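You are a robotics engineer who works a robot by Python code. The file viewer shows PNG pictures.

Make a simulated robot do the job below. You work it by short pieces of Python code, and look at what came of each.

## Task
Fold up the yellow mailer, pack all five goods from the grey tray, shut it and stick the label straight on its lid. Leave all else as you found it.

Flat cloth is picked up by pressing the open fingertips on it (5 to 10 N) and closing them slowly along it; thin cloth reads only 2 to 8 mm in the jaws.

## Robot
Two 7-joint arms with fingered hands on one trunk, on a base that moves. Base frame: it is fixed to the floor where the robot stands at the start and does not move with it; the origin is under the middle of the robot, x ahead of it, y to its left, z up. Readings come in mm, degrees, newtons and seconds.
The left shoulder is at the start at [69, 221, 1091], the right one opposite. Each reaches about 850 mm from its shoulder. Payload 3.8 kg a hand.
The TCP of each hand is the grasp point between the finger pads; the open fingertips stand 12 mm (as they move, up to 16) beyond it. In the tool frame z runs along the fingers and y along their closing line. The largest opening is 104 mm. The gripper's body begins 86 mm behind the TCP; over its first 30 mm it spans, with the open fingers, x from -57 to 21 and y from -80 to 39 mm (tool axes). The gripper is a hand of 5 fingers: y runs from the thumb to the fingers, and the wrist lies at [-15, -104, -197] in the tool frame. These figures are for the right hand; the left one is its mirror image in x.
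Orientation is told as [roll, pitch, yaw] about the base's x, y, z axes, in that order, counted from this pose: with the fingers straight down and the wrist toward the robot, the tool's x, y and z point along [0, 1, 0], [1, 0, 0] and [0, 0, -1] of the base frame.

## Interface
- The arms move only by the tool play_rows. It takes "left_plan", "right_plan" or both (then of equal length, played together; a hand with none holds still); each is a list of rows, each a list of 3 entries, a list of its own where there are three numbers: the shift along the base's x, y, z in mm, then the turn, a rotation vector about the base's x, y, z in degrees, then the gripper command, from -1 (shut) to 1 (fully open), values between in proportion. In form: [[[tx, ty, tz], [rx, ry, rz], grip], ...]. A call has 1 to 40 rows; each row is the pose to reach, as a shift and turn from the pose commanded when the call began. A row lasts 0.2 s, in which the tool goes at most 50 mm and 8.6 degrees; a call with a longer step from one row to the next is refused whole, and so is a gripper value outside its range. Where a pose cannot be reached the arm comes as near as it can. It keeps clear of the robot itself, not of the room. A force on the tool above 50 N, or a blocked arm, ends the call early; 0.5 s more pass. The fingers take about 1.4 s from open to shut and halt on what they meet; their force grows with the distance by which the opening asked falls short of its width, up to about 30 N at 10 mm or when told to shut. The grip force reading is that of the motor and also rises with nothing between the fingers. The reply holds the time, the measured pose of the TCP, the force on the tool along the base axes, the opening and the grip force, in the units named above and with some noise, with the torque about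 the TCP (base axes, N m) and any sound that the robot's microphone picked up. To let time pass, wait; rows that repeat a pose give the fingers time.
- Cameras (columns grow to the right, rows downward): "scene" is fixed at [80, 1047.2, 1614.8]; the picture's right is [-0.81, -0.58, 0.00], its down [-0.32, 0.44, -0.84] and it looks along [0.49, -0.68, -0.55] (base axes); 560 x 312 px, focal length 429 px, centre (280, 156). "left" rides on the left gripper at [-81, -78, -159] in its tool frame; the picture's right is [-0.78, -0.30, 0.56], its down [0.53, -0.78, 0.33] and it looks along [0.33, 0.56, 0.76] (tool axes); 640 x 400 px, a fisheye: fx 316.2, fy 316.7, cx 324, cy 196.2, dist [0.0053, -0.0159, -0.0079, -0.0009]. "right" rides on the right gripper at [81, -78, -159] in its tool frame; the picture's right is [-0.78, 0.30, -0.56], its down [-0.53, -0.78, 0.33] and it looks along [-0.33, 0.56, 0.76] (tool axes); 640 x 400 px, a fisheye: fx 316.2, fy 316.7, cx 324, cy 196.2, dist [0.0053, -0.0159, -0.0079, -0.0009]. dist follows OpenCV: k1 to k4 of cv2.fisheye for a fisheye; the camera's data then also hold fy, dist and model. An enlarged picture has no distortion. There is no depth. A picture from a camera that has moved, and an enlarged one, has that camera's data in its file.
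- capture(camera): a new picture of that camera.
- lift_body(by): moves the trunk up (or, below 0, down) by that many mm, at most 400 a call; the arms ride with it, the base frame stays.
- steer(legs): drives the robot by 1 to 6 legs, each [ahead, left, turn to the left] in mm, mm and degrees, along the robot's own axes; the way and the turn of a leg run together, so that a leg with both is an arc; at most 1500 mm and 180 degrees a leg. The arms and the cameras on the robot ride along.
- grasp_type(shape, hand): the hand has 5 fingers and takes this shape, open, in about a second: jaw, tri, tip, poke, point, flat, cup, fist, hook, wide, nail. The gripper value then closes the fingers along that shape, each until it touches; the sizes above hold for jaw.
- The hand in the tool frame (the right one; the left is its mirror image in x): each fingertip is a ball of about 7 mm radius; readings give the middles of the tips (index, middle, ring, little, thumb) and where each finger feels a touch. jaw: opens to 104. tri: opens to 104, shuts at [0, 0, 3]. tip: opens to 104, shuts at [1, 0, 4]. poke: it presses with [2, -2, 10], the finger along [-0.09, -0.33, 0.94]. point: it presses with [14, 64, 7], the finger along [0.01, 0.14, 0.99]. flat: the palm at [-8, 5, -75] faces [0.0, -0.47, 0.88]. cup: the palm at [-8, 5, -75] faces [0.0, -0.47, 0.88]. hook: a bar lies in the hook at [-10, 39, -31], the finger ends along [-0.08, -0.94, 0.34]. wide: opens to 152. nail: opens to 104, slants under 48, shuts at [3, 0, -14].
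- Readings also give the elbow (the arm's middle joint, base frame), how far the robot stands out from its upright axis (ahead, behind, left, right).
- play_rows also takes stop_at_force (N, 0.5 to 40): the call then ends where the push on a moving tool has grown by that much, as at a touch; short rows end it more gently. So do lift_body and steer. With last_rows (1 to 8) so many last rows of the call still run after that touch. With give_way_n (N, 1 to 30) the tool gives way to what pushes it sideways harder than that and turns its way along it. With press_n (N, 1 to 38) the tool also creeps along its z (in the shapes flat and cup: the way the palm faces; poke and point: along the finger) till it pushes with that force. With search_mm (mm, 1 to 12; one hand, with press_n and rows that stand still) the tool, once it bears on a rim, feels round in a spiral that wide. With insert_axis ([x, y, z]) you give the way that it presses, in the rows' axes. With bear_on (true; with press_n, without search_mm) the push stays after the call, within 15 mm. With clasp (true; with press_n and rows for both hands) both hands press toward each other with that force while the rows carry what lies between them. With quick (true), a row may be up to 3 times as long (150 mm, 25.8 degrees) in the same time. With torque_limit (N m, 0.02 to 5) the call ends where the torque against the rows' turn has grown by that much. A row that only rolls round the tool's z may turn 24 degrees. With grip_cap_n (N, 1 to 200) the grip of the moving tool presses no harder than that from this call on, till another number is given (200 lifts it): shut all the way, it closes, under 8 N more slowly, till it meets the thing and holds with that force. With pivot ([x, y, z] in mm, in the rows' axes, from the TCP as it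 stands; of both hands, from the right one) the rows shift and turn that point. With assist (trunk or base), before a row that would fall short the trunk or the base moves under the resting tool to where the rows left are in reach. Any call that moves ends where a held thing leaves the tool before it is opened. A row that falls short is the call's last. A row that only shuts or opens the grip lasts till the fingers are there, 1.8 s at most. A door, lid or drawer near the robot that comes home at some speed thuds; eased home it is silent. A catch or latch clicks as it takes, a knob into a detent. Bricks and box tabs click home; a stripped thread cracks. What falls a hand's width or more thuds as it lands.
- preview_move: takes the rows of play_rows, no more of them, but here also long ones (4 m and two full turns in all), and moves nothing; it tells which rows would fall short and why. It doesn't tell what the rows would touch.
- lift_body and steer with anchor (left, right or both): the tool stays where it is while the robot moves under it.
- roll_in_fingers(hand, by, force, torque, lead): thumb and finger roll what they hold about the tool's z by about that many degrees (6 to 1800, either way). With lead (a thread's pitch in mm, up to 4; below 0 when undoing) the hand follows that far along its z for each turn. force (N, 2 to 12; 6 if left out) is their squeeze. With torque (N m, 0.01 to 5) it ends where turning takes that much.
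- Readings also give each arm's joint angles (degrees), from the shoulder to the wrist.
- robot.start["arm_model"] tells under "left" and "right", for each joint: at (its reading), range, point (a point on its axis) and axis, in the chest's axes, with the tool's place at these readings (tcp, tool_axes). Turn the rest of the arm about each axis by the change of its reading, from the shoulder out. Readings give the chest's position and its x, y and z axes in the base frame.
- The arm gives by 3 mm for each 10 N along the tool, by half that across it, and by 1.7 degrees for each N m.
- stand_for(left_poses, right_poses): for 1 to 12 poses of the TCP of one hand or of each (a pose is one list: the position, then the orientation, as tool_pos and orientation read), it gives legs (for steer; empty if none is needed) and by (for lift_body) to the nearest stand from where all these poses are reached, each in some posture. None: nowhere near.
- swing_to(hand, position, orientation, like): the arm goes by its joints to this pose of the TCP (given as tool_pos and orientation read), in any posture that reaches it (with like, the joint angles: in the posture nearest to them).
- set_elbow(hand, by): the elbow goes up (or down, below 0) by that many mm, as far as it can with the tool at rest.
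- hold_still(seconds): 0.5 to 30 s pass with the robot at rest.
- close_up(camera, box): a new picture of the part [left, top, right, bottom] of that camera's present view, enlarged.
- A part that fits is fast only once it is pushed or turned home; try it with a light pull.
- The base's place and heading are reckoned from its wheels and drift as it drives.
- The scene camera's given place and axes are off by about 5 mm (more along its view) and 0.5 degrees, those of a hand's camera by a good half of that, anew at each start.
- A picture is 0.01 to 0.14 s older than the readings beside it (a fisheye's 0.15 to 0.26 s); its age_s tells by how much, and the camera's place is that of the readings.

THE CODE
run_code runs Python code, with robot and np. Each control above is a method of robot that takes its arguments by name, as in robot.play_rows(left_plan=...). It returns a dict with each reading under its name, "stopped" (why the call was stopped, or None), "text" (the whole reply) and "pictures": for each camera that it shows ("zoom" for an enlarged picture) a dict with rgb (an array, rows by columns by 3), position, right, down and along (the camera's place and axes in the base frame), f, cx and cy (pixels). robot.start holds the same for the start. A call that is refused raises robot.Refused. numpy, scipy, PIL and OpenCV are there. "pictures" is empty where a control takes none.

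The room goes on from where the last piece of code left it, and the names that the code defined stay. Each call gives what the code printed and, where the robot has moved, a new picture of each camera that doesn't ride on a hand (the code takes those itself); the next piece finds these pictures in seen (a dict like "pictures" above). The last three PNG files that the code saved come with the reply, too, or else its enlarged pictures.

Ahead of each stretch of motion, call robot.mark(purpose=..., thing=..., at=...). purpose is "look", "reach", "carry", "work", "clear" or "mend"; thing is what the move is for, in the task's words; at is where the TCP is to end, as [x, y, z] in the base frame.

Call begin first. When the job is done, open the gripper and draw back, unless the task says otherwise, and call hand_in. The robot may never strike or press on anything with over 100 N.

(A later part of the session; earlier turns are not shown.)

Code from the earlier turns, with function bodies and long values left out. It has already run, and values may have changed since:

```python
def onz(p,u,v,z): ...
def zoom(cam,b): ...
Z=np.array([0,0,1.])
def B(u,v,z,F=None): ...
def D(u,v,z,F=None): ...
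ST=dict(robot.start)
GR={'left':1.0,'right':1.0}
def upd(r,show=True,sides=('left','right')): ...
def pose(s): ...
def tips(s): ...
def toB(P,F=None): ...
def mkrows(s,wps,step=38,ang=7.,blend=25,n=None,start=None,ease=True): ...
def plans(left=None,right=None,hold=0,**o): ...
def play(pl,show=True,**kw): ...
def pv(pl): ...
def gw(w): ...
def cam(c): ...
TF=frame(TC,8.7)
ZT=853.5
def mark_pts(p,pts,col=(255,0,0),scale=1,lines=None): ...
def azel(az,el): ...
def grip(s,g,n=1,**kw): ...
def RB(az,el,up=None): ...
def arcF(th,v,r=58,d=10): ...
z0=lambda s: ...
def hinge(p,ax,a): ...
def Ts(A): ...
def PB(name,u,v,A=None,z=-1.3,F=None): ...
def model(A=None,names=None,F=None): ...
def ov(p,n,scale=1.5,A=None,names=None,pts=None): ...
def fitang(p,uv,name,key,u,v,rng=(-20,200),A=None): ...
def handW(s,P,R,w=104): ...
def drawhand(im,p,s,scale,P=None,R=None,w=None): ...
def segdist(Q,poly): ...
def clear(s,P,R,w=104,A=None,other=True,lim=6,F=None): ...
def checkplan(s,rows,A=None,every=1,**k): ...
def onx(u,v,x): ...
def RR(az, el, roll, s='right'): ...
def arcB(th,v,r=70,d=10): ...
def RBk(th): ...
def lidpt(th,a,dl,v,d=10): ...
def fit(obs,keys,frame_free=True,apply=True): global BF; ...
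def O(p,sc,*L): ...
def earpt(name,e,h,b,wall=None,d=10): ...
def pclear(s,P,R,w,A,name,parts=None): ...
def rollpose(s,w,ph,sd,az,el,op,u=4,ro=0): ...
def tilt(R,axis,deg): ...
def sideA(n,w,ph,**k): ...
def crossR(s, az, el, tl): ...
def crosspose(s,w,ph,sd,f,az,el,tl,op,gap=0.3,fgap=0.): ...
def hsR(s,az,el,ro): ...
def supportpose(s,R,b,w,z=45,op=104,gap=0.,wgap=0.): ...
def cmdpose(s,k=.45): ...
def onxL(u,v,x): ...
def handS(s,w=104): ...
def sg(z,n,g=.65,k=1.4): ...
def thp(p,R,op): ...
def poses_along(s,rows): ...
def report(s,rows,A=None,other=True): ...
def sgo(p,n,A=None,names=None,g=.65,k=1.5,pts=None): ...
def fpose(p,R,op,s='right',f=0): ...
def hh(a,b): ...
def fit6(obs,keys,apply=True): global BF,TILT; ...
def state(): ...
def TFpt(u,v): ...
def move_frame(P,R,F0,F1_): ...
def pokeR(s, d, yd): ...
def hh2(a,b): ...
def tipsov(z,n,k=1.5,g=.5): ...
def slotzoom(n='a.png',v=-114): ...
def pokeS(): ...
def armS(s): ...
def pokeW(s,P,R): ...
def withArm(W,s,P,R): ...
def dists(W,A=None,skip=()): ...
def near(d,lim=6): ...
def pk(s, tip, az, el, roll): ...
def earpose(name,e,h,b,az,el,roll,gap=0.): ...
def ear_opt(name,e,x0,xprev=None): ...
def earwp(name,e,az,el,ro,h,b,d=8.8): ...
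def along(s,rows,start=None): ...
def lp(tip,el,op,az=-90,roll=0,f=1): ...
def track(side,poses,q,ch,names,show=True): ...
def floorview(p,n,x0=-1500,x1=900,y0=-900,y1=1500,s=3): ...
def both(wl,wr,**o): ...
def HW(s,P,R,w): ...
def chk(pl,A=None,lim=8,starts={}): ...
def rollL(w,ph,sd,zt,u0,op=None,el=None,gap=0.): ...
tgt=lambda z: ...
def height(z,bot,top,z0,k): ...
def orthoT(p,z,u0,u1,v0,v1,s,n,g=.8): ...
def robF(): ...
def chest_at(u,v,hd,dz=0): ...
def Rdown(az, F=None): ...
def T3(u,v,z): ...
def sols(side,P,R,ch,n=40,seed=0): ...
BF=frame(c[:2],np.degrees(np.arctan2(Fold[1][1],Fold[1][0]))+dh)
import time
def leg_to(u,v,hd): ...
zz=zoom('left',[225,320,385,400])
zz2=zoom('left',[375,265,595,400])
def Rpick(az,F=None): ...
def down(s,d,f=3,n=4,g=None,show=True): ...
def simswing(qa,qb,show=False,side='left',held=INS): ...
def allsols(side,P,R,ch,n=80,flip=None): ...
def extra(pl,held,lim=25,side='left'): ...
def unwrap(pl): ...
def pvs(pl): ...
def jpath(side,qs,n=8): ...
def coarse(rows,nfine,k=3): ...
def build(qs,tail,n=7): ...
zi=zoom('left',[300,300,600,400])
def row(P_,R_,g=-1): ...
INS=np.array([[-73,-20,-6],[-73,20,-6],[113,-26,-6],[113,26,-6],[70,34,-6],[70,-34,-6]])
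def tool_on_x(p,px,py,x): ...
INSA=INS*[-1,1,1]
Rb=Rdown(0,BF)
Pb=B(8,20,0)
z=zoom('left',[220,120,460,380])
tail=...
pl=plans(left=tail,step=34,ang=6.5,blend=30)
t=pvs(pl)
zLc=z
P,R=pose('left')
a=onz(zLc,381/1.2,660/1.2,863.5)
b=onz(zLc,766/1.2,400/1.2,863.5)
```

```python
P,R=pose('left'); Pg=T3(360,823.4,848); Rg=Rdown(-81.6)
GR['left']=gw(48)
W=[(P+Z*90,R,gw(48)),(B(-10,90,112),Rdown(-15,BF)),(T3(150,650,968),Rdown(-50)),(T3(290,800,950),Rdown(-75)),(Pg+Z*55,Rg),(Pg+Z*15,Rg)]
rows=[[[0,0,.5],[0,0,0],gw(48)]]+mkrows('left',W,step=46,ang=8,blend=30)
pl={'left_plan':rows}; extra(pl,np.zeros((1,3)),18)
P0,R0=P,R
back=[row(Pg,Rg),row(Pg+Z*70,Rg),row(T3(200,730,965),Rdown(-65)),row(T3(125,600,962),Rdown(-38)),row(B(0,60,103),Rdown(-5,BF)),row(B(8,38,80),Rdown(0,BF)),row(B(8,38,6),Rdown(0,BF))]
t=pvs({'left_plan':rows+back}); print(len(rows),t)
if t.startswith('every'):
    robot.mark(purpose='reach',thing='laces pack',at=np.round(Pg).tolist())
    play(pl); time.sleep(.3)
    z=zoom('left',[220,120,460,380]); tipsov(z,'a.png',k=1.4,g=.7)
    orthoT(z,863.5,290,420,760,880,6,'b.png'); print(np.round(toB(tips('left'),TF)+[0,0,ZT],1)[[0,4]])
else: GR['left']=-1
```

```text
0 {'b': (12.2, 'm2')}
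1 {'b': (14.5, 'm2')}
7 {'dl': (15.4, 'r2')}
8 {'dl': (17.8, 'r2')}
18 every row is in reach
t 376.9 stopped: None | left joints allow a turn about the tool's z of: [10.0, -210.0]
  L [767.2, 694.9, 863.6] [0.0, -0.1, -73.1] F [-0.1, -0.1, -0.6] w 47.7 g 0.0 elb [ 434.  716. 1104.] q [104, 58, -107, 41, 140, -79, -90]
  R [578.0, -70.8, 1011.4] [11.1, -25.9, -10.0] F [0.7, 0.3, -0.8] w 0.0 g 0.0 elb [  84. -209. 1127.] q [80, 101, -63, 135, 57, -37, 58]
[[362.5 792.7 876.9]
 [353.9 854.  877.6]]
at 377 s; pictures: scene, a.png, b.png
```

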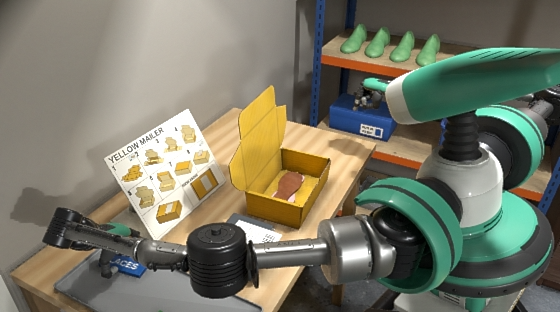

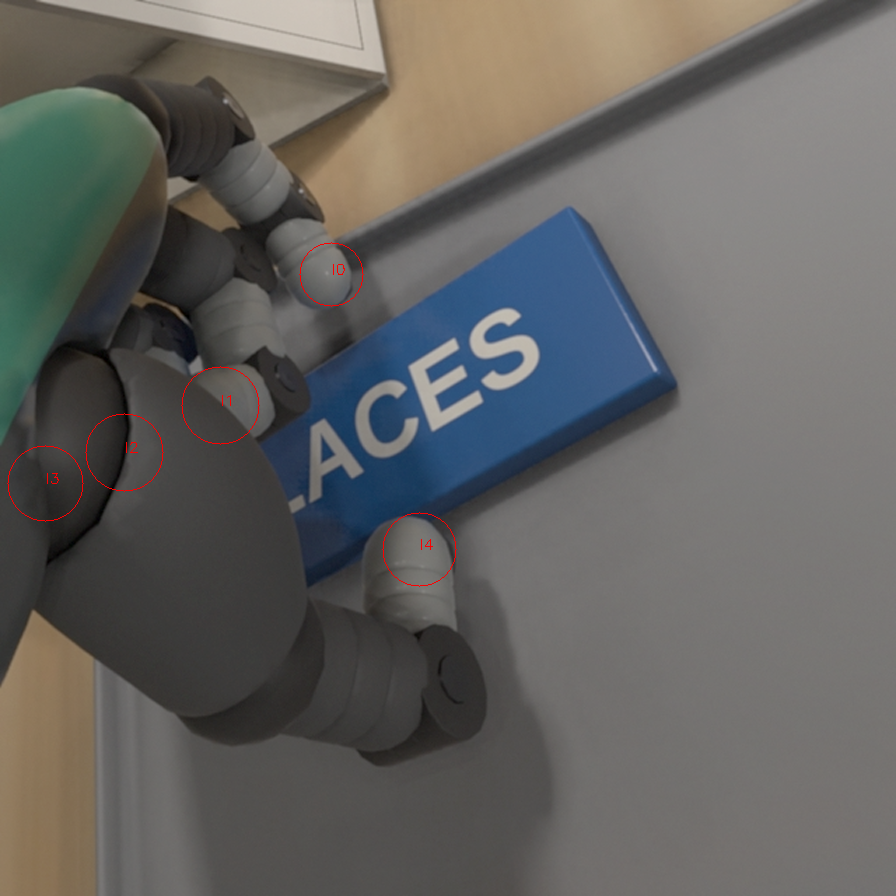

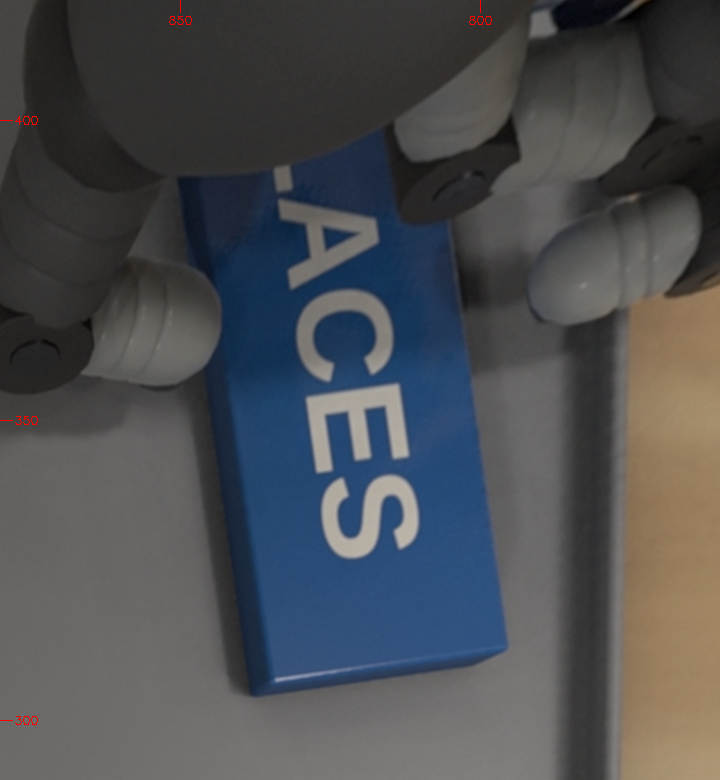

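```python
d1=-1.0*TF[2]+1*TF[1]; g=GR['left']
play({'left_plan':[[(d1-h*Z).tolist(),[0,0,0],g] for h in (3,9,14,19)]},stop_at_force=3)
print(np.round(toB(tips('left'),TF)+[0,0,ZT],1)[[0,4]])
if ST['left_tool_pos'][2]<851.5:
    play({'left_plan':[[[0,0,0],[0,0,0],-1]]*3},press_n=3,grip_cap_n=5); zgrip=ST['left_tool_pos'][2]
    print(ST['left_fingertips'])
    robot.mark(purpose='carry',thing='laces pack',at=np.round(B(8,38,7)).tolist())
    play({'left_plan':[[[0,0,z_],[0,0,0],-1] for z_ in (3,9,17,25)]})
time.sleep(.3); z=zoom('left',[220,120,460,380]); sg(z,'a.png',g=.7,k=1.2)
```

```text
t 378.6 stopped: stopped in row 4 (left hand): the force on the tool changed by as much as was asked; the commanded pose now lies on the row's line, as far along as the tool got | left joints allow a turn about the tool's z of: [10.0, -210.0] / stopped in row 4 (left hand): the force on the tool changed by as much as was asked; the commanded pose now lies on the row's line, as far along as the tool got
  L [767.6, 693.2, 848.5] [0.1, -0.2, -73.2] F [-0.2, 0.0, 0.8] w 48.4 g 0.1 elb [ 435.  712. 1094.] q [102, 58, -106, 40, 140, -78, -91]
     left_touch [[0.2, 45.7, -13.3], None, None, None, None]
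  R [578.2, -70.8, 1011.0] [11.1, -25.9, -10.0] F [-0.2, -0.1, -0.2] w 0.0 g 0.1 elb [  87. -206. 1126.] q [80, 101, -63, 135, 57, -37, 58]
[[362.6 791.  861.8]
 [354.1 852.3 862.5]]
t 380.7 stopped: None | left joints allow a turn about the tool's z of: [10.0, -210.0]
  L [767.6, 693.3, 848.0] [0.1, -0.1, -73.1] F [0.5, 0.6, 3.1] w 35.4 g 5.1 elb [ 439.  714. 1093.] q [102, 58, -106, 40, 140, -78, -91]
     left_mean force [-0.14, 1.16, 2.72]
     left_touch [[-2.1, 19.7, -13.9], None, None, None, [-1.1, -20.2, -12.8]]
  R [578.0, -70.8, 1011.1] [11.1, -25.9, -10.0] F [0.2, -0.2, -0.5] w 0.0 g 0.2 elb [  86. -208. 1126.] q [80, 101, -63, 135, 57, -37, 58]
     right_mean force [0.13, 0.24, 0.04]
[[-1.7, 24.5, -14.1], [8.6, -3.0, -56.7], [24.7, -5.7, -64.6], [37.2, -5.8, -69.0], [-2.5, -25.6, -15.2]]
t 381.9 stopped: None | left joints allow a turn about the tool's z of: [10.0, -210.0]
  L [769.4, 694.9, 871.3] [0.1, -0.1, -73.2] F [0.1, 0.6, -0.5] w 35.1 g 5.3 elb [ 436.  714. 1105.] q [104, 59, -105, 41, 138, -80, -88]
     left_touch [[-2.6, 20.1, -14.8], None, None, None, [-0.7, -20.3, -12.9]]
  R [578.2, -70.9, 1011.1] [11.1, -25.9, -10.0] F [0.3, -0.7, 0.3] w 0.0 g 0.1 elb [  86. -208. 1126.] q [80, 101, -63, 135, 57, -37, 58]
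at 382 s; pictures: scene, a.png
```

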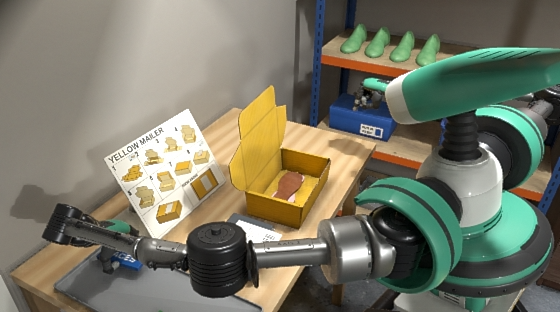

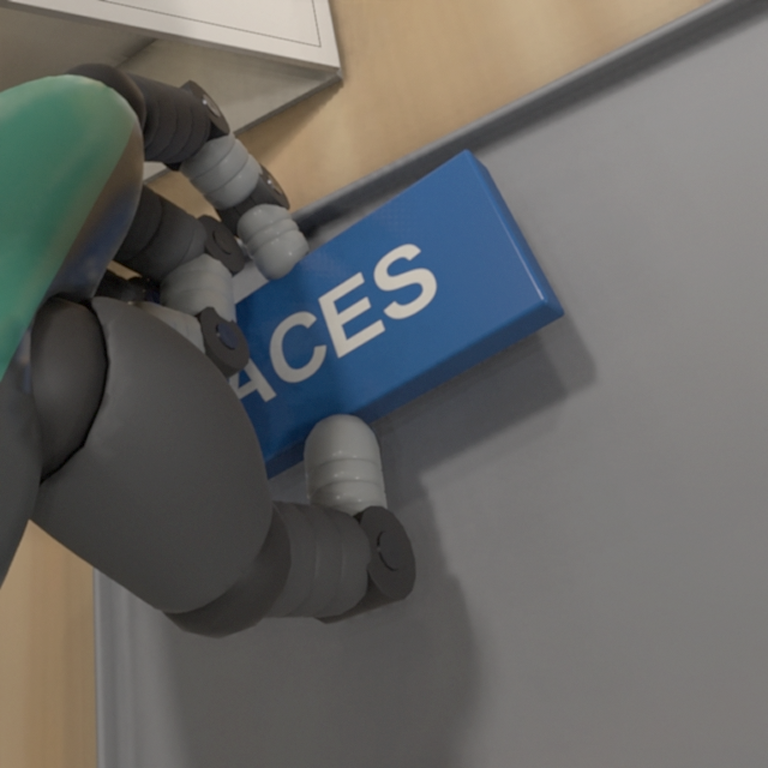

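```python
PK=np.array([[-57,-21,-6],[-57,21,-6],[57,-21,-6],[57,21,-6]])
P,R=pose('left'); Rb=Rdown(0,BF); Pb=B(7,36,6)
tail=[(P+Z*40-15*TF[1],R),(T3(250,770,962),Rdown(-72)),(T3(140,640,965),Rdown(-45)),(B(-15,85,105),Rdown(-12,BF)),(Pb+Z*85,Rb),(Pb+Z*8,Rb)]
pl=plans(left=tail,step=40,ang=7.5,blend=30); t=pvs(pl); print(len(pl['left_plan']),t); extra(pl,PK,16)
if t.startswith('every'):
    play(pl)
    if not ST['stopped']: down('left',-12*Z,f=2,n=3)
    time.sleep(.3); pL=cam('left'); sgo(pL,'a.png',names=['base']); print(toB(pose('left')[0]))
```

```text
18 every row is in reach
t 386.0 stopped: None | left joints allow a turn about the tool's z of: [250.0, -80.0]
  L [611.3, 283.2, 867.9] [0.0, 0.0, 11.7] F [0.0, 0.2, -0.6] w 35.0 g 5.3 elb [ 503.  594. 1154.] q [115, 30, -110, 119, 59, -86, 112]
     left_touch [[-2.2, 20.3, -14.2], None, None, None, [-2.1, -19.9, -13.1]]
  R [578.3, -70.9, 1011.1] [11.1, -25.9, -10.0] F [0.6, -0.2, 0.4] w 0.0 g 0.0 elb [  88. -209. 1124.] q [80, 101, -63, 135, 57, -37, 57]
t 387.1 stopped: stopped in row 3 (left hand): the force on the tool changed by as much as was asked; the commanded pose now lies on the row's line, as far along as the tool got | left joints allow a turn about the tool's z of: [250.0, -80.0] / stopped in row 3 (left hand): the force on the tool changed by as much as was asked; the commanded pose now lies on the row's line, as far along as the tool got
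  L [611.5, 284.3, 863.7] [0.0, 0.0, 11.7] F [0.1, -0.5, 0.1] w 34.7 g 5.2 elb [ 498.  594. 1155.] q [115, 31, -110, 119, 59, -86, 113]
     left_touch [[-2.2, 19.7, -14.8], None, None, None, [-1.9, -20.3, -13.5]]
  R [578.2, -70.9, 1011.0] [11.1, -25.9, -10.0] F [0.5, -0.4, -0.5] w 0.0 g 0.0 elb [  85. -211. 1127.] q [80, 101, -63, 135, 57, -37, 57]
[ 5.2 35.  10.2]
at 387 s; pictures: scene, a.png
```

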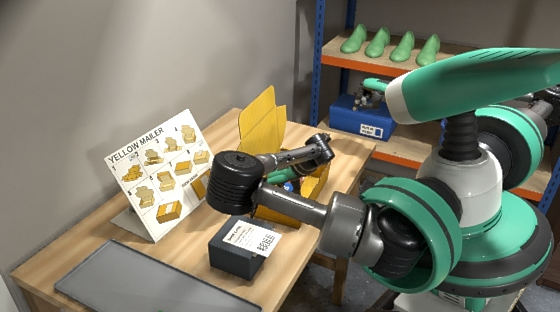

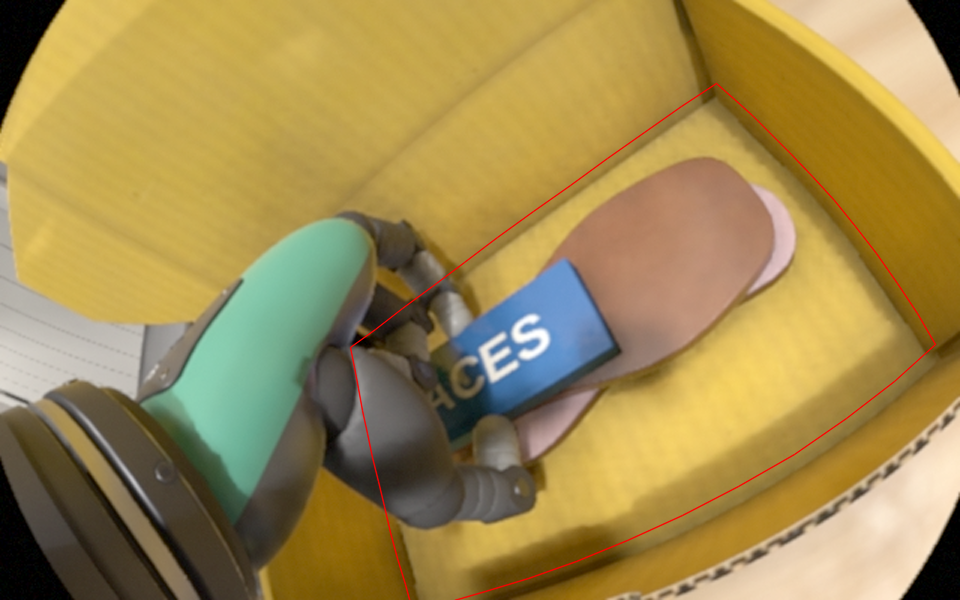

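```python
for nm,(p_,k,pts) in {'pT':(zz2,1.5,[(34,372),(277,323),(339,468),(66,497)]),'pD':(zi,1.4,[(143,408),(331,406),(386,560),(160,527)])}.items():
    print(nm,[np.round(toB(onz(p_,x/k,y/k,864),TF)[:2],1).tolist() for x,y in pts])
print('tin',[np.round(toB(onz(zz2,x/1.5,y/1.5,871),TF)[:2],1).tolist() for x,y in [(335,283),(412,213),(558,330),(482,403),(400,383),(520,255)]])
P,R=pose('left'); P0,R0=P,R
for az in (85,-95):
    Pg=T3(162,903,850); Rg=Rdown(az); sgn=np.sign(az)
    W=[(P+Z*85,R),(B(-10,110,112),Rdown(15*sgn,BF)),(T3(170,720,968),Rdown(50*sgn)),(Pg+Z*70,Rg),(Pg,Rg),(Pg+Z*70,Rg),(T3(170,720,968),Rdown(50*sgn)),(B(-10,110,112),Rdown(15*sgn,BF)),(P+Z*85,R),(P+Z*12,R)]
    print(az,pvs({'left_plan':[row(*w) for w in W]}))
```

```text
pT [[204.9, 885.3], [108.0, 896.0], [112.9, 939.5], [209.4, 928.4]]
pD [[204.0, 882.9], [105.9, 893.5], [112.3, 937.5], [210.4, 927.1]]
tin [[83.8, 890.3], [51.3, 878.4], [37.5, 919.7], [65.9, 931.7], [82.8, 921.7], [33.3, 899.1]]
85 left hand would fall short: row 4, 5, 7, 10 (row 4: joint 6 at its end (1 is at the shoulder); short by 81.0 mm and 15.0 degrees; another posture of t
-95 every row is in reach
at 387 s; pictures: scene
```

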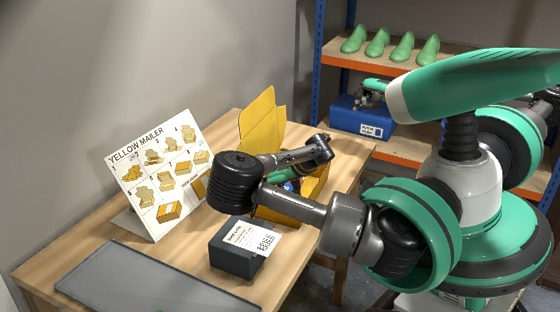

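```python
Pg=T3(158.5,908,850); Rg=Rdown(-96.3)
GR['left']=gw(48)
W=[(P+Z*80,R,gw(48)),(B(-12,110,112),Rdown(-18,BF)),(T3(150,700,968),Rdown(-55)),(Pg+Z*85-40*TF[2],Rdown(-90),gw(52)),(Pg+Z*45,Rg),(Pg+Z*14,Rg)]
rows=[[[0,0,.5],[0,0,0],gw(48)]]+mkrows('left',W,step=46,ang=8,blend=30)
pl={'left_plan':rows}; extra(pl,np.zeros((1,3)),15)
t=pvs(pl); print(len(rows),t)
if t.startswith('every'):
    robot.mark(purpose='reach',thing='heel grips pack',at=np.round(Pg).tolist())
    play(pl); time.sleep(.3); print(ST['left_fingertips'])
    z=zoom('left',[220,120,460,380]); tipsov(z,'a.png',k=1.4,g=.7)
    orthoT(z,864,90,220,850,970,6,'b.png'); print(np.round(toB(tips('left'),TF)+[0,0,ZT],1)[[0,4]])
else: GR['left']=-1
```

```text
0 {'b': (14.6, 'm2')}
11 {'PRINTER': (13.8, 'i0')}
17 every row is in reach
t 391.8 stopped: None | left joints allow a turn about the tool's z of: [100.0, -200.0]
  L [556.9, 749.2, 862.9] [-0.1, 0.1, -87.6] F [0.3, 0.4, 0.7] w 52.5 g 0.1 elb [ 242.  801. 1075.] q [122, 102, -113, 89, 122, -89, -92]
  R [578.1, -70.9, 1011.1] [11.1, -25.9, -10.0] F [-0.3, 0.1, -0.2] w 0.0 g 0.0 elb [  87. -211. 1124.] q [80, 101, -63, 135, 57, -38, 57]
[[0.9, 32.4, -11.3], [9.5, -3.8, -47.7], [25.1, -7.1, -55.4], [36.4, -8.8, -62.4], [-0.2, -33.8, -11.8]]
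[[157.1 876.  874.1]
 [163.3 941.9 874.8]]
at 392 s; pictures: scene, a.png, b.png
```

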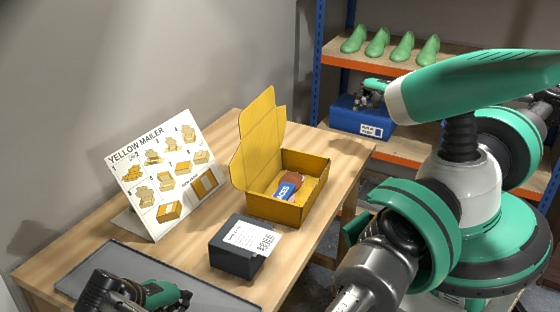

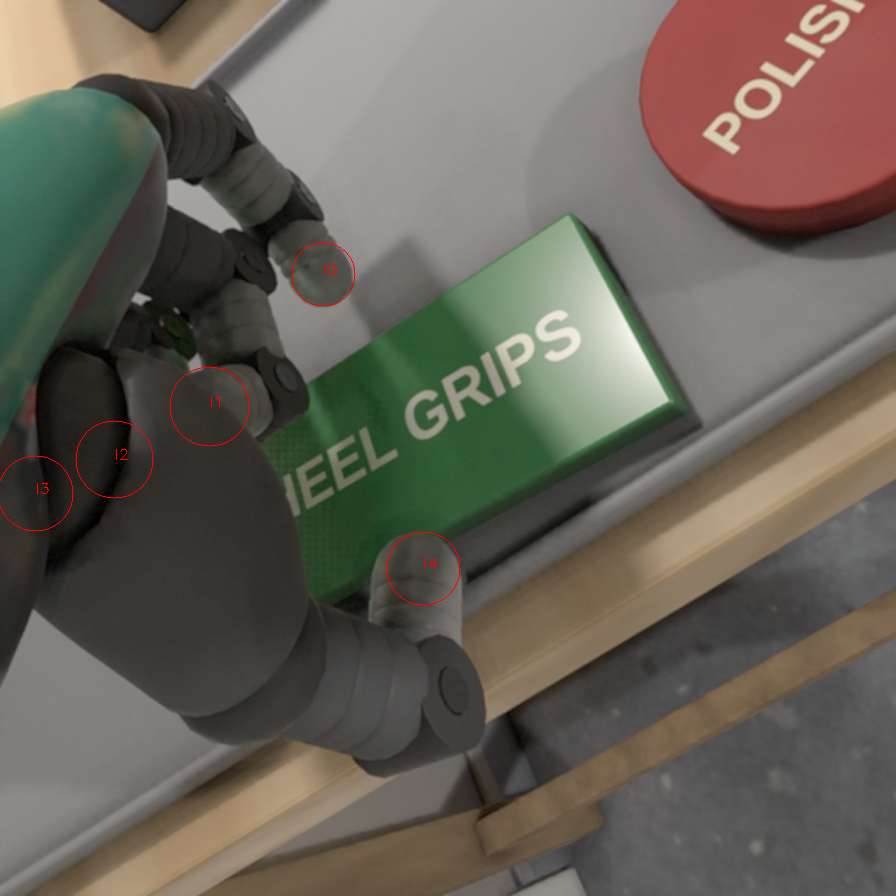

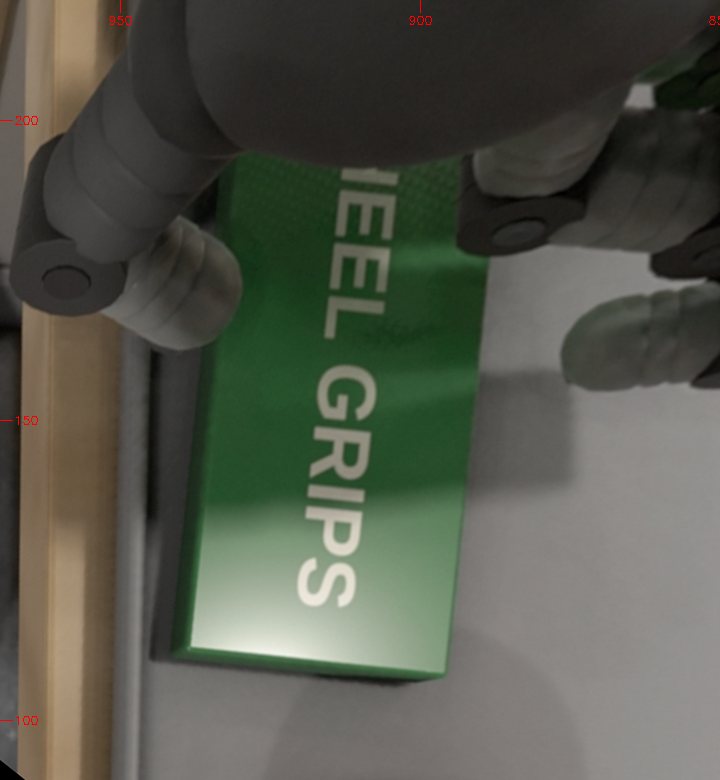

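```python
P,R=pose('left'); Y=R[:,1]; g=GR['left']
def rel(dy,z): return [(Y*dy+Z*(z-P[2])).round(2).tolist(),[0,0,0],g]
play({'left_plan':[rel(-1,860),rel(-1,857.4),rel(4,856.6),rel(10,855.2),rel(16,853.6),rel(22,852.2)]},stop_at_force=5)
time.sleep(.3); z=zoom('left',[220,120,460,380]); sg(z,'a.png',g=.7,k=1.2)
orthoT(z,864,90,220,830,970,5,'b.png'); print(np.round(toB(tips('left'),TF)+[0,0,ZT],1)[[0,4]])
```

```text
t 393.5 stopped: None | left joints allow a turn about the tool's z of: [100.0, -230.0]
  L [555.7, 725.7, 852.1] [0.0, 0.3, -87.4] F [-0.5, 0.6, -0.4] w 52.5 g 0.0 elb [ 242.  805. 1076.] q [121, 103, -114, 93, 122, -85, -90]
  R [578.2, -70.9, 1011.0] [11.1, -25.9, -10.0] F [-0.3, 0.1, -0.5] w 0.0 g 0.0 elb [  87. -211. 1124.] q [80, 101, -63, 135, 57, -38, 57]
[[152.5 852.9 863.2]
 [158.4 918.9 864.1]]
at 394 s; pictures: scene, a.png, b.png
```

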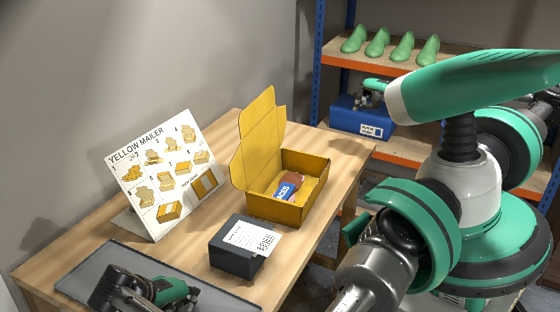

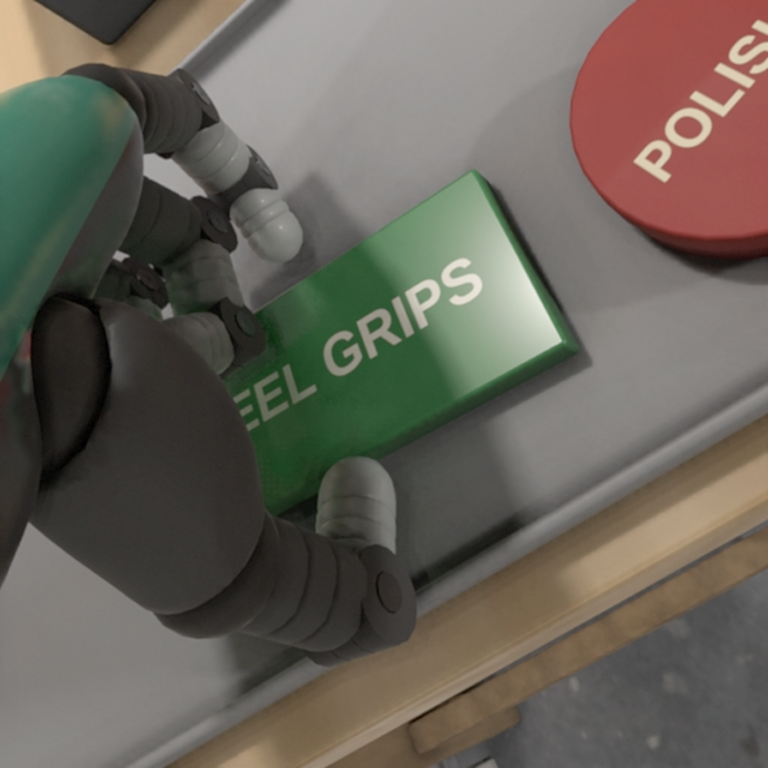

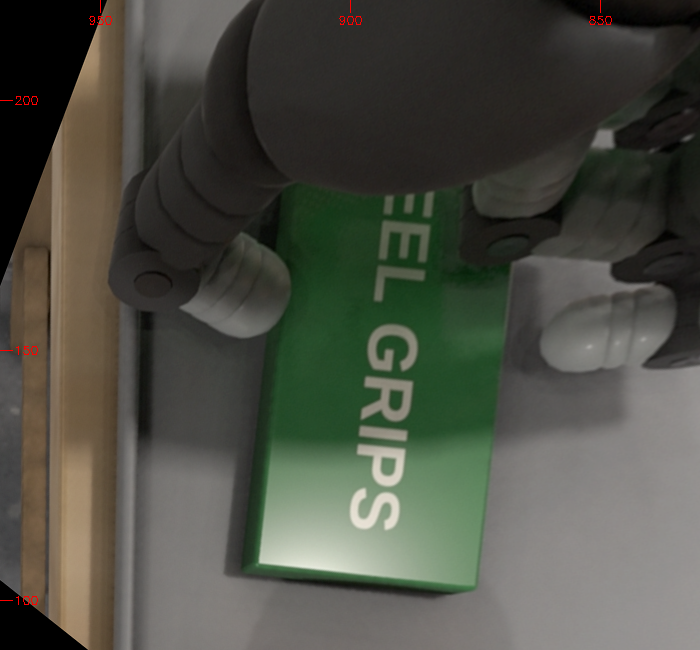

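```python
g=gw(47)
play({'left_plan':[[[0,0,-1.5],[0,0,0],g]]*4},press_n=3,grip_cap_n=5)
print(np.round(toB(tips('left'),TF)+[0,0,ZT],1)[[0,4]])
if ST['left_tool_pos'][2]<850.5:
    play({'left_plan':[[[0,0,0],[0,0,0],-1]]*3},press_n=3,grip_cap_n=5); zgrip=ST['left_tool_pos'][2]
    print(ST['left_fingertips'])
    robot.mark(purpose='carry',thing='heel grips pack',at=np.round(B(6,36,22)).tolist())
    play({'left_plan':[[[0,0,z_],[0,0,0],-1] for z_ in (3,9,17,25)]})
time.sleep(.3); z=zoom('left',[220,120,460,380]); sg(z,'a.png',g=.7,k=1.2)
```

```text
t 394.9 stopped: None | left joints allow a turn about the tool's z of: [100.0, -230.0]
  L [555.7, 726.9, 849.7] [0.0, 0.2, -87.4] F [0.1, -0.4, 1.2] w 42.3 g 0.3 elb [ 242.  805. 1076.] q [121, 103, -114, 93, 122, -85, -90]
     left_mean force [0.27, -0.06, 1.68]
     left_touch [[-1.3, 22.4, -14.5], None, None, None, [-2.0, -21.6, -14.1]]
  R [578.3, -70.7, 1011.1] [11.1, -25.9, -10.0] F [0.8, -0.5, 0.5] w 0.0 g 0.1 elb [  87. -211. 1124.] q [80, 101, -63, 135, 58, -38, 57]
     right_mean force [0.0, 0.13, 0.09]
[[151.2 858.2 863.9]
 [158.2 914.8 863.6]]
t 396.4 stopped: None | left joints allow a turn about the tool's z of: [100.0, -230.0]
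  L [557.0, 726.9, 847.2] [0.0, 0.0, -87.5] F [-0.3, 0.3, 3.5] w 41.5 g 5.0 elb [ 244.  805. 1075.] q [120, 102, -114, 93, 123, -84, -91]
     left_mean force [-0.63, 0.25, 3.5]
     left_touch [[-2.9, 23.0, -12.0], None, None, None, [-1.0, -21.5, -14.3]]
  R [578.0, -70.9, 1011.0] [11.1, -25.9, -10.0] F [0.6, -0.4, -0.7] w 0.0 g 0.0 elb [  87. -211. 1124.] q [80, 101, -63, 135, 57, -38, 57]
     right_mean force [0.39, -0.19, 0.32]
[[-0.6, 27.3, -15.1], [8.8, -4.0, -55.4], [25.0, -4.8, -62.9], [36.9, -5.6, -67.9], [-2.1, -27.9, -14.9]]
t 397.6 stopped: None | left joints allow a turn about the tool's z of: [100.0, -190.0]
  L [557.8, 727.7, 871.1] [0.0, 0.1, -87.5] F [-0.1, -0.9, -0.3] w 41.0 g 4.8 elb [ 238.  805. 1077.] q [121, 103, -110, 93, 122, -87, -88]
     left_touch [[-1.0, 23.4, -14.0], None, None, None, [-0.9, -21.9, -13.6]]
  R [578.2, -70.9, 1011.1] [11.1, -25.9, -10.0] F [-0.2, 0.0, 0.1] w 0.0 g 0.1 elb [  87. -211. 1124.] q [80, 101, -63, 135, 57, -38, 57]
at 398 s; pictures: scene, a.png
```

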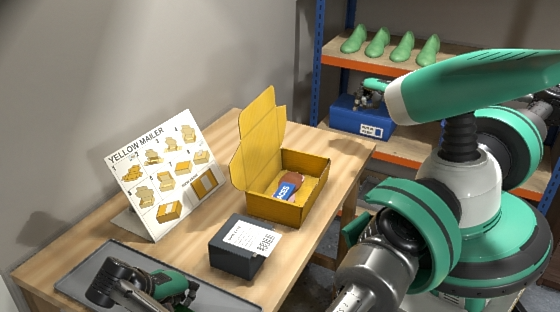

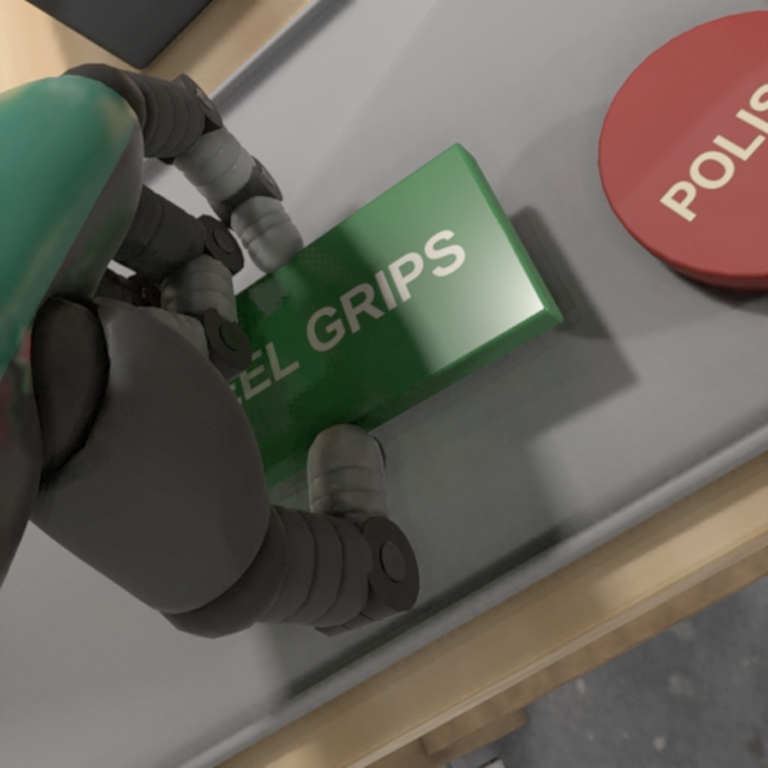

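```python
PK=np.array([[-52,-23,-6],[-52,23,-6],[52,-23,-6],[52,23,-6]])
P,R=pose('left'); Rb=Rdown(0,BF); Pb=B(6,36,21)
tail=[(P+Z*55-20*TF[2],R),(T3(158,780,965),Rdown(-78)),(T3(140,640,967),Rdown(-45)),(B(-15,85,107),Rdown(-12,BF)),(Pb+Z*72,Rb),(Pb+Z*9,Rb)]
pl=plans(left=tail,step=40,ang=7.5,blend=30); t=pvs(pl); print(len(pl['left_plan']),t); extra(pl,PK,16)
if t.startswith('every'):
    play(pl)
    if not ST['stopped']: down('left',-14*Z,f=2,n=3)
    time.sleep(.3); pL=cam('left'); sgo(pL,'a.png',names=['base']); print(toB(pose('left')[0]))
print('tin',[np.round(toB(onz(z,x/1.2,y/1.2,871),TF)[:2],1).tolist() for x,y in [(598,160),(650,58),(700,262),(755,12),(620,215)]])
```

```text
17 every row is in reach
t 401.5 stopped: None | left joints allow a turn about the tool's z of: [250.0, -80.0]
  L [611.2, 283.7, 883.3] [0.1, 0.2, 11.8] F [0.4, 0.2, -0.8] w 41.1 g 4.9 elb [ 498.  594. 1154.] q [114, 32, -106, 119, 60, -89, 110]
     left_touch [[-1.0, 23.2, -14.2], None, None, None, [-1.6, -21.8, -14.0]]
  R [578.1, -71.0, 1011.1] [11.1, -25.9, -10.0] F [-0.2, 0.0, 0.3] w 0.0 g 0.0 elb [  87. -210. 1123.] q [81, 101, -65, 135, 56, -37, 57]
t 402.8 stopped: stopped in row 3 (left hand): the force on the tool changed by as much as was asked; the commanded pose now lies on the row's line, as far along as the tool got | left joints allow a turn about the tool's z of: [250.0, -80.0] / stopped in row 3 (left hand): the force on the tool changed by as much as was asked; the commanded pose now lies on the row's line, as far along as the tool got
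  L [611.0, 283.7, 873.5] [0.0, 0.2, 11.7] F [-0.1, 1.2, 0.1] w 41.1 g 4.8 elb [ 503.  597. 1144.] q [112, 32, -106, 119, 59, -88, 111]
     left_touch [[-1.0, 22.0, -13.4], None, None, None, [-1.2, -21.7, -15.4]]
  R [578.3, -70.9, 1010.9] [11.1, -25.9, -10.0] F [0.3, -0.2, -0.2] w 0.0 g 0.0 elb [  87. -210. 1123.] q [81, 101, -65, 135, 56, -37, 57]
[ 4.6 34.5 20. ]
tin [[81.4, 886.5], [59.3, 874.3], [79.2, 917.4], [38.8, 881.2], [85.2, 899.8]]
at 403 s; pictures: scene, a.png
```

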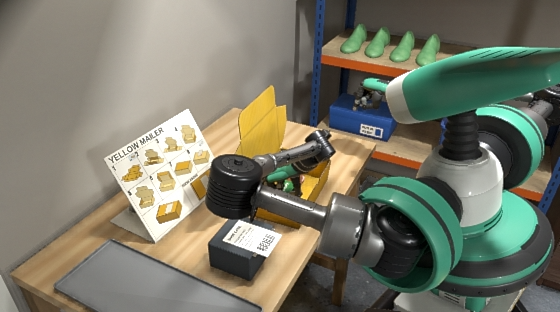

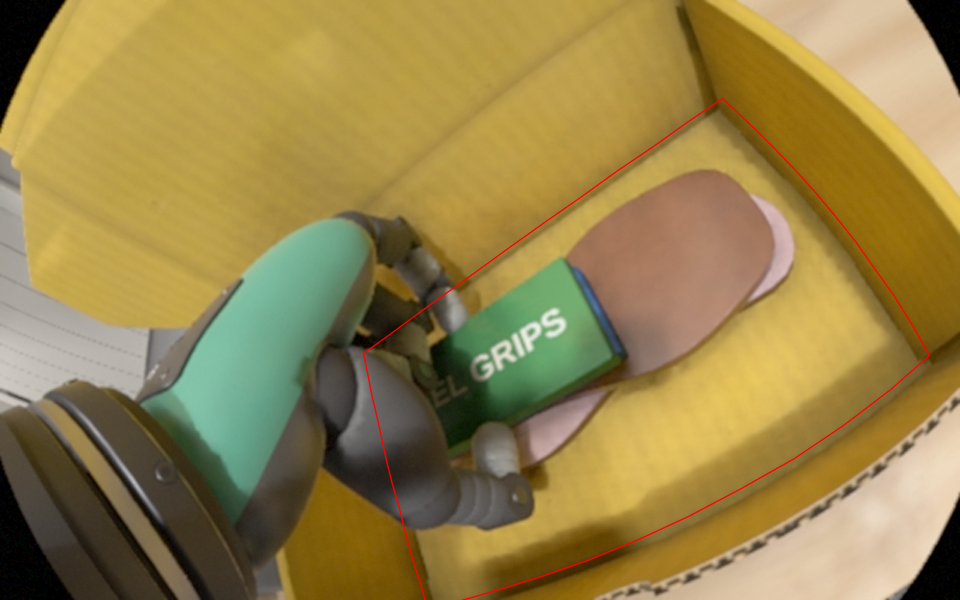

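```python
P,R=pose('left'); P0,R0=P,R
for az in (-52,-60,-75,-90):
    Pg=T3(58,901.5,869); Rg=Rdown(az)
    W=[(P+Z*75,R),(B(-12,110,112),Rdown(-18,BF)),(T3(140,700,968),Rdown(-52)),(Pg+Z*85+T3(30,-60,0)-T3(0,0,0),Rg),(Pg+Z*40,Rg),(Pg,Rg),(Pg+Z*70,Rg),(T3(140,700,975),Rdown(-52)),(B(-12,110,115),Rdown(-18,BF)),(B(10,-40,110),Rdown(0,BF)),(B(10,-55,90),Rdown(0,BF)),(B(10,-55,30),Rdown(0,BF))]
    print(az,pvs({'left_plan':[row(*w) for w in W]}))
print('tin height',height(z,(752/1.2*1.2,290),(752,274),854,1.2))
zt=zoom('left',[330,100,560,300]); sg(zt,'a.png',g=.8,k=1.2)
```

```text
-52 every row is in reach
-60 every row is in reach
-75 every row is in reach
-90 every row is in reach
tin height 9.5
at 403 s; pictures: scene, a.png
```

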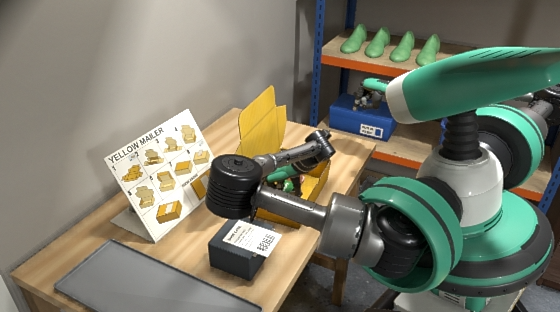

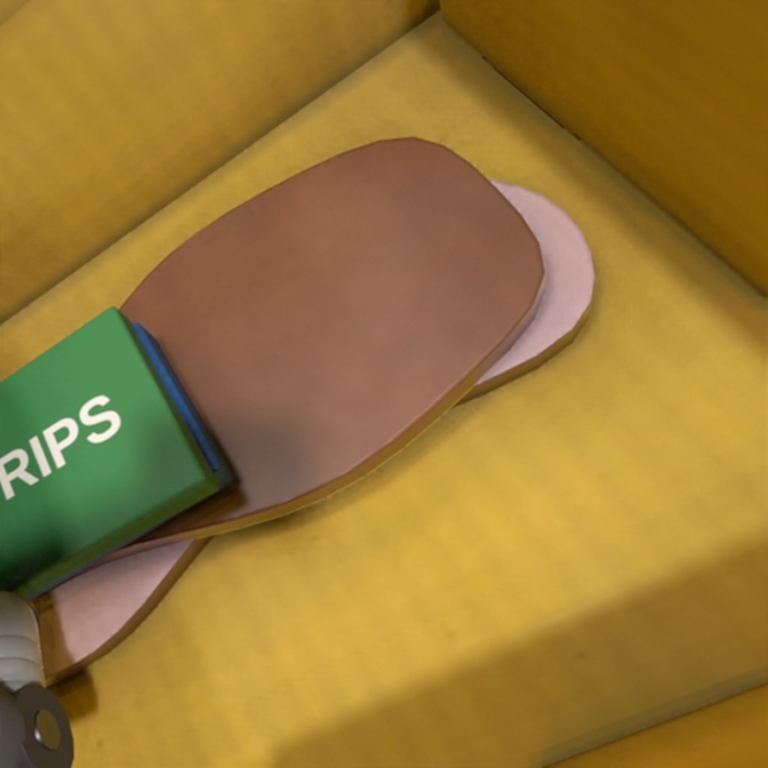

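```python
print('toe',[np.round(toB(onz(zt,x/1.2,y/1.2,ZT+16))[:2]).tolist() for x,y in [(412,138),(543,270),(225,212),(335,478),(135,325),(232,490)]])
Pg=T3(58,901.5,869); Rg=Rdown(-58)
GR['left']=gw(53)
W=[(P+Z*72,R,gw(53)),(B(-12,110,112),Rdown(-18,BF)),(T3(140,700,968),Rdown(-52)),(T3(85,850,962),Rg),(Pg+Z*36,Rg)]
rows=[[[0,0,.5],[0,0,0],gw(53)]]+mkrows('left',W,step=46,ang=8,blend=30)
pl={'left_plan':rows}; extra(pl,np.zeros((1,3)),15)
t=pvs(pl); print(len(rows),t)
if t.startswith('every'):
    robot.mark(purpose='reach',thing='polish tin',at=np.round(Pg).tolist())
    play(pl)
    upd(robot.grasp_type(shape='tri',hand='left'),sides=('left',)); GR['left']=1; print(ST['left_fingertips'])
    z=zoom('left',[220,120,460,380]); tipsov(z,'a.png',k=1.4,g=.7)
    orthoT(z,871,0,120,840,970,6,'b.png')
else: GR['left']=-1
```

```text
toe [[33.0, -87.0], [-7.0, -87.0], [44.0, -48.0], [-23.0, -36.0], [32.0, -16.0], [-15.0, -18.0]]
16 every row is in reach
t 407.4 stopped: None | left joints allow a turn about the tool's z of: [150.0, -40.0]
  L [459.9, 728.5, 904.3] [0.2, -0.3, -49.1] F [-0.1, -0.5, -0.1] w 53.2 g 0.2 elb [  87.  761. 1018.] q [125, 137, -100, 122, 109, -83, -53]
  R [578.3, -70.9, 1010.9] [11.1, -25.9, -10.0] F [0.3, 0.0, -0.3] w 0.0 g 0.0 elb [  87. -210. 1123.] q [81, 101, -65, 135, 56, -37, 58]
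t 408.3 stopped: None | 
  L [460.0, 728.4, 904.7] [0.2, -0.2, -49.1] F [-0.4, -0.2, 0.1] w 94.2 g 0.1 elb [  86.  758. 1022.] q [125, 136, -100, 122, 108, -83, -53]
[[-6.5, 56.8, 2.5], [9.0, 54.0, 4.4], [24.2, -7.0, -55.7], [35.6, -7.9, -61.7], [0.2, -57.4, 2.0]]
at 408 s; pictures: scene, a.png, b.png
```

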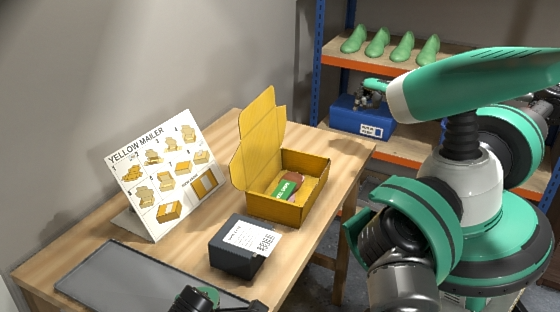

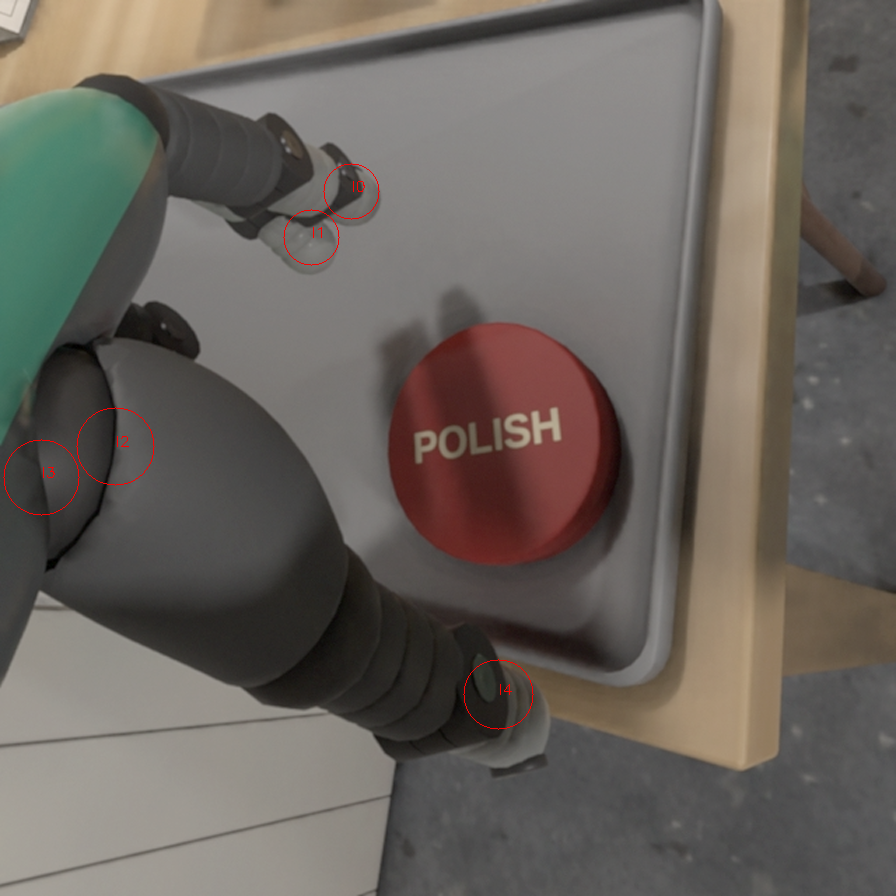

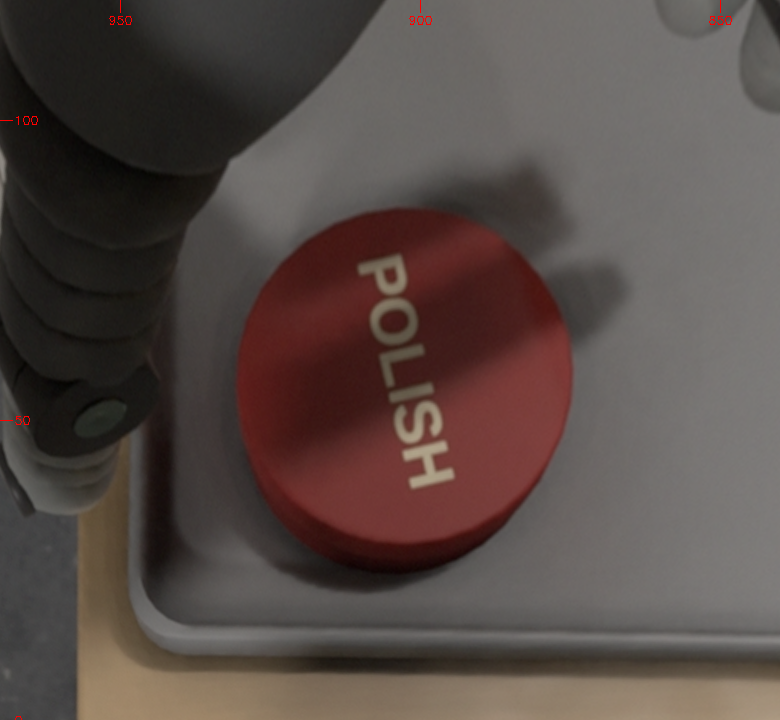

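```python
Pc=T3(59,902,867)-1.5*Rg[:,0]+0.8*Rg[:,1]
P,R=pose('left'); d=Pc-P
def rel3(v,g): return [np.round(v,2).tolist(),[0,0,0],g]
dxy=d*[1,1,0]
play({'left_plan':[rel3(dxy*.5-4*Z,gw(88)),rel3(dxy-10*Z,gw(73)),rel3(dxy-16*Z,gw(65)),rel3(dxy-21*Z,gw(65))]},grip_cap_n=9)
down('left',-20*Z,f=3,n=3)
print(np.round(toB(tips('left'),TF)+[0,0,ZT],1)[[0,1,4]])
if ST['left_tool_pos'][2]<869:
    play({'left_plan':[[[0,0,.6],[0,0,0],-1]]*3}); zgrip=ST['left_tool_pos'][2]; print(ST['left_fingertips'])
time.sleep(.3); z=zoom('left',[220,120,460,380]); sg(z,'a.png',g=.7,k=1.2)
```

```text
t 409.8 stopped: None | left joints allow a turn about the tool's z of: [150.0, -40.0]
  L [455.9, 725.6, 882.7] [0.2, -0.2, -49.1] F [0.1, 0.1, -0.4] w 70.5 g 2.5 elb [  83.  750. 1020.] q [125, 138, -103, 123, 107, -80, -54]
  R [578.2, -70.8, 1011.1] [11.1, -25.9, -10.0] F [-1.2, -0.1, -0.4] w 0.0 g 0.1 elb [  87. -210. 1123.] q [81, 101, -65, 135, 56, -37, 58]
t 411.5 stopped: stopped in row 3 (left hand): the force on the tool changed by as much as was asked; the commanded pose now lies on the row's line, as far along as the tool got | left joints allow a turn about the tool's z of: [150.0, -50.0] / stopped in row 3 (left hand): the force on the tool changed by as much as was asked; the commanded pose now lies on the row's line, as far along as the tool got
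  L [456.0, 725.3, 865.7] [0.2, 0.0, -49.1] F [-0.1, 0.1, 0.8] w 54.7 g 8.0 elb [  76.  750. 1015.] q [125, 139, -106, 123, 106, -78, -56]
     left_touch [None, [7.7, 28.5, 3.4], None, None, [-2.1, -32.4, 8.3]]
  R [578.0, -70.8, 1011.1] [11.1, -25.9, -10.0] F [0.3, -0.7, -0.1] w 0.0 g 0.0 elb [  87. -210. 1123.] q [81, 101, -65, 135, 56, -37, 57]
[[ 67.9 867.5 861.5]
 [ 82.5 875.1 862.4]
 [ 39.1 928.1 862.4]]
t 412.5 stopped: None | left joints allow a turn about the tool's z of: [150.0, -50.0]
  L [454.7, 725.9, 866.8] [0.1, -0.2, -49.0] F [0.4, 0.1, 0.7] w 48.4 g 9.1 elb [  76.  750. 1015.] q [125, 139, -106, 122, 106, -78, -56]
     left_mean force [-0.16, -0.07, 0.12]
     left_touch [[-7.8, 26.4, 5.0], [7.8, 27.4, 3.0], None, None, [-0.3, -27.8, 2.5]]
  R [578.2, -70.8, 1011.1] [11.1, -25.9, -10.0] F [0.3, -0.2, 0.6] w 0.0 g 0.1 elb [  87. -210. 1123.] q [81, 101, -65, 135, 56, -37, 57]
     right_mean force [0.0, 0.13, -0.25]
[[-8.8, 30.9, 4.1], [8.4, 31.6, 3.5], [24.2, -6.2, -64.2], [37.1, -6.4, -70.6], [0.3, -33.0, 3.3]]
at 413 s; pictures: scene, a.png
```

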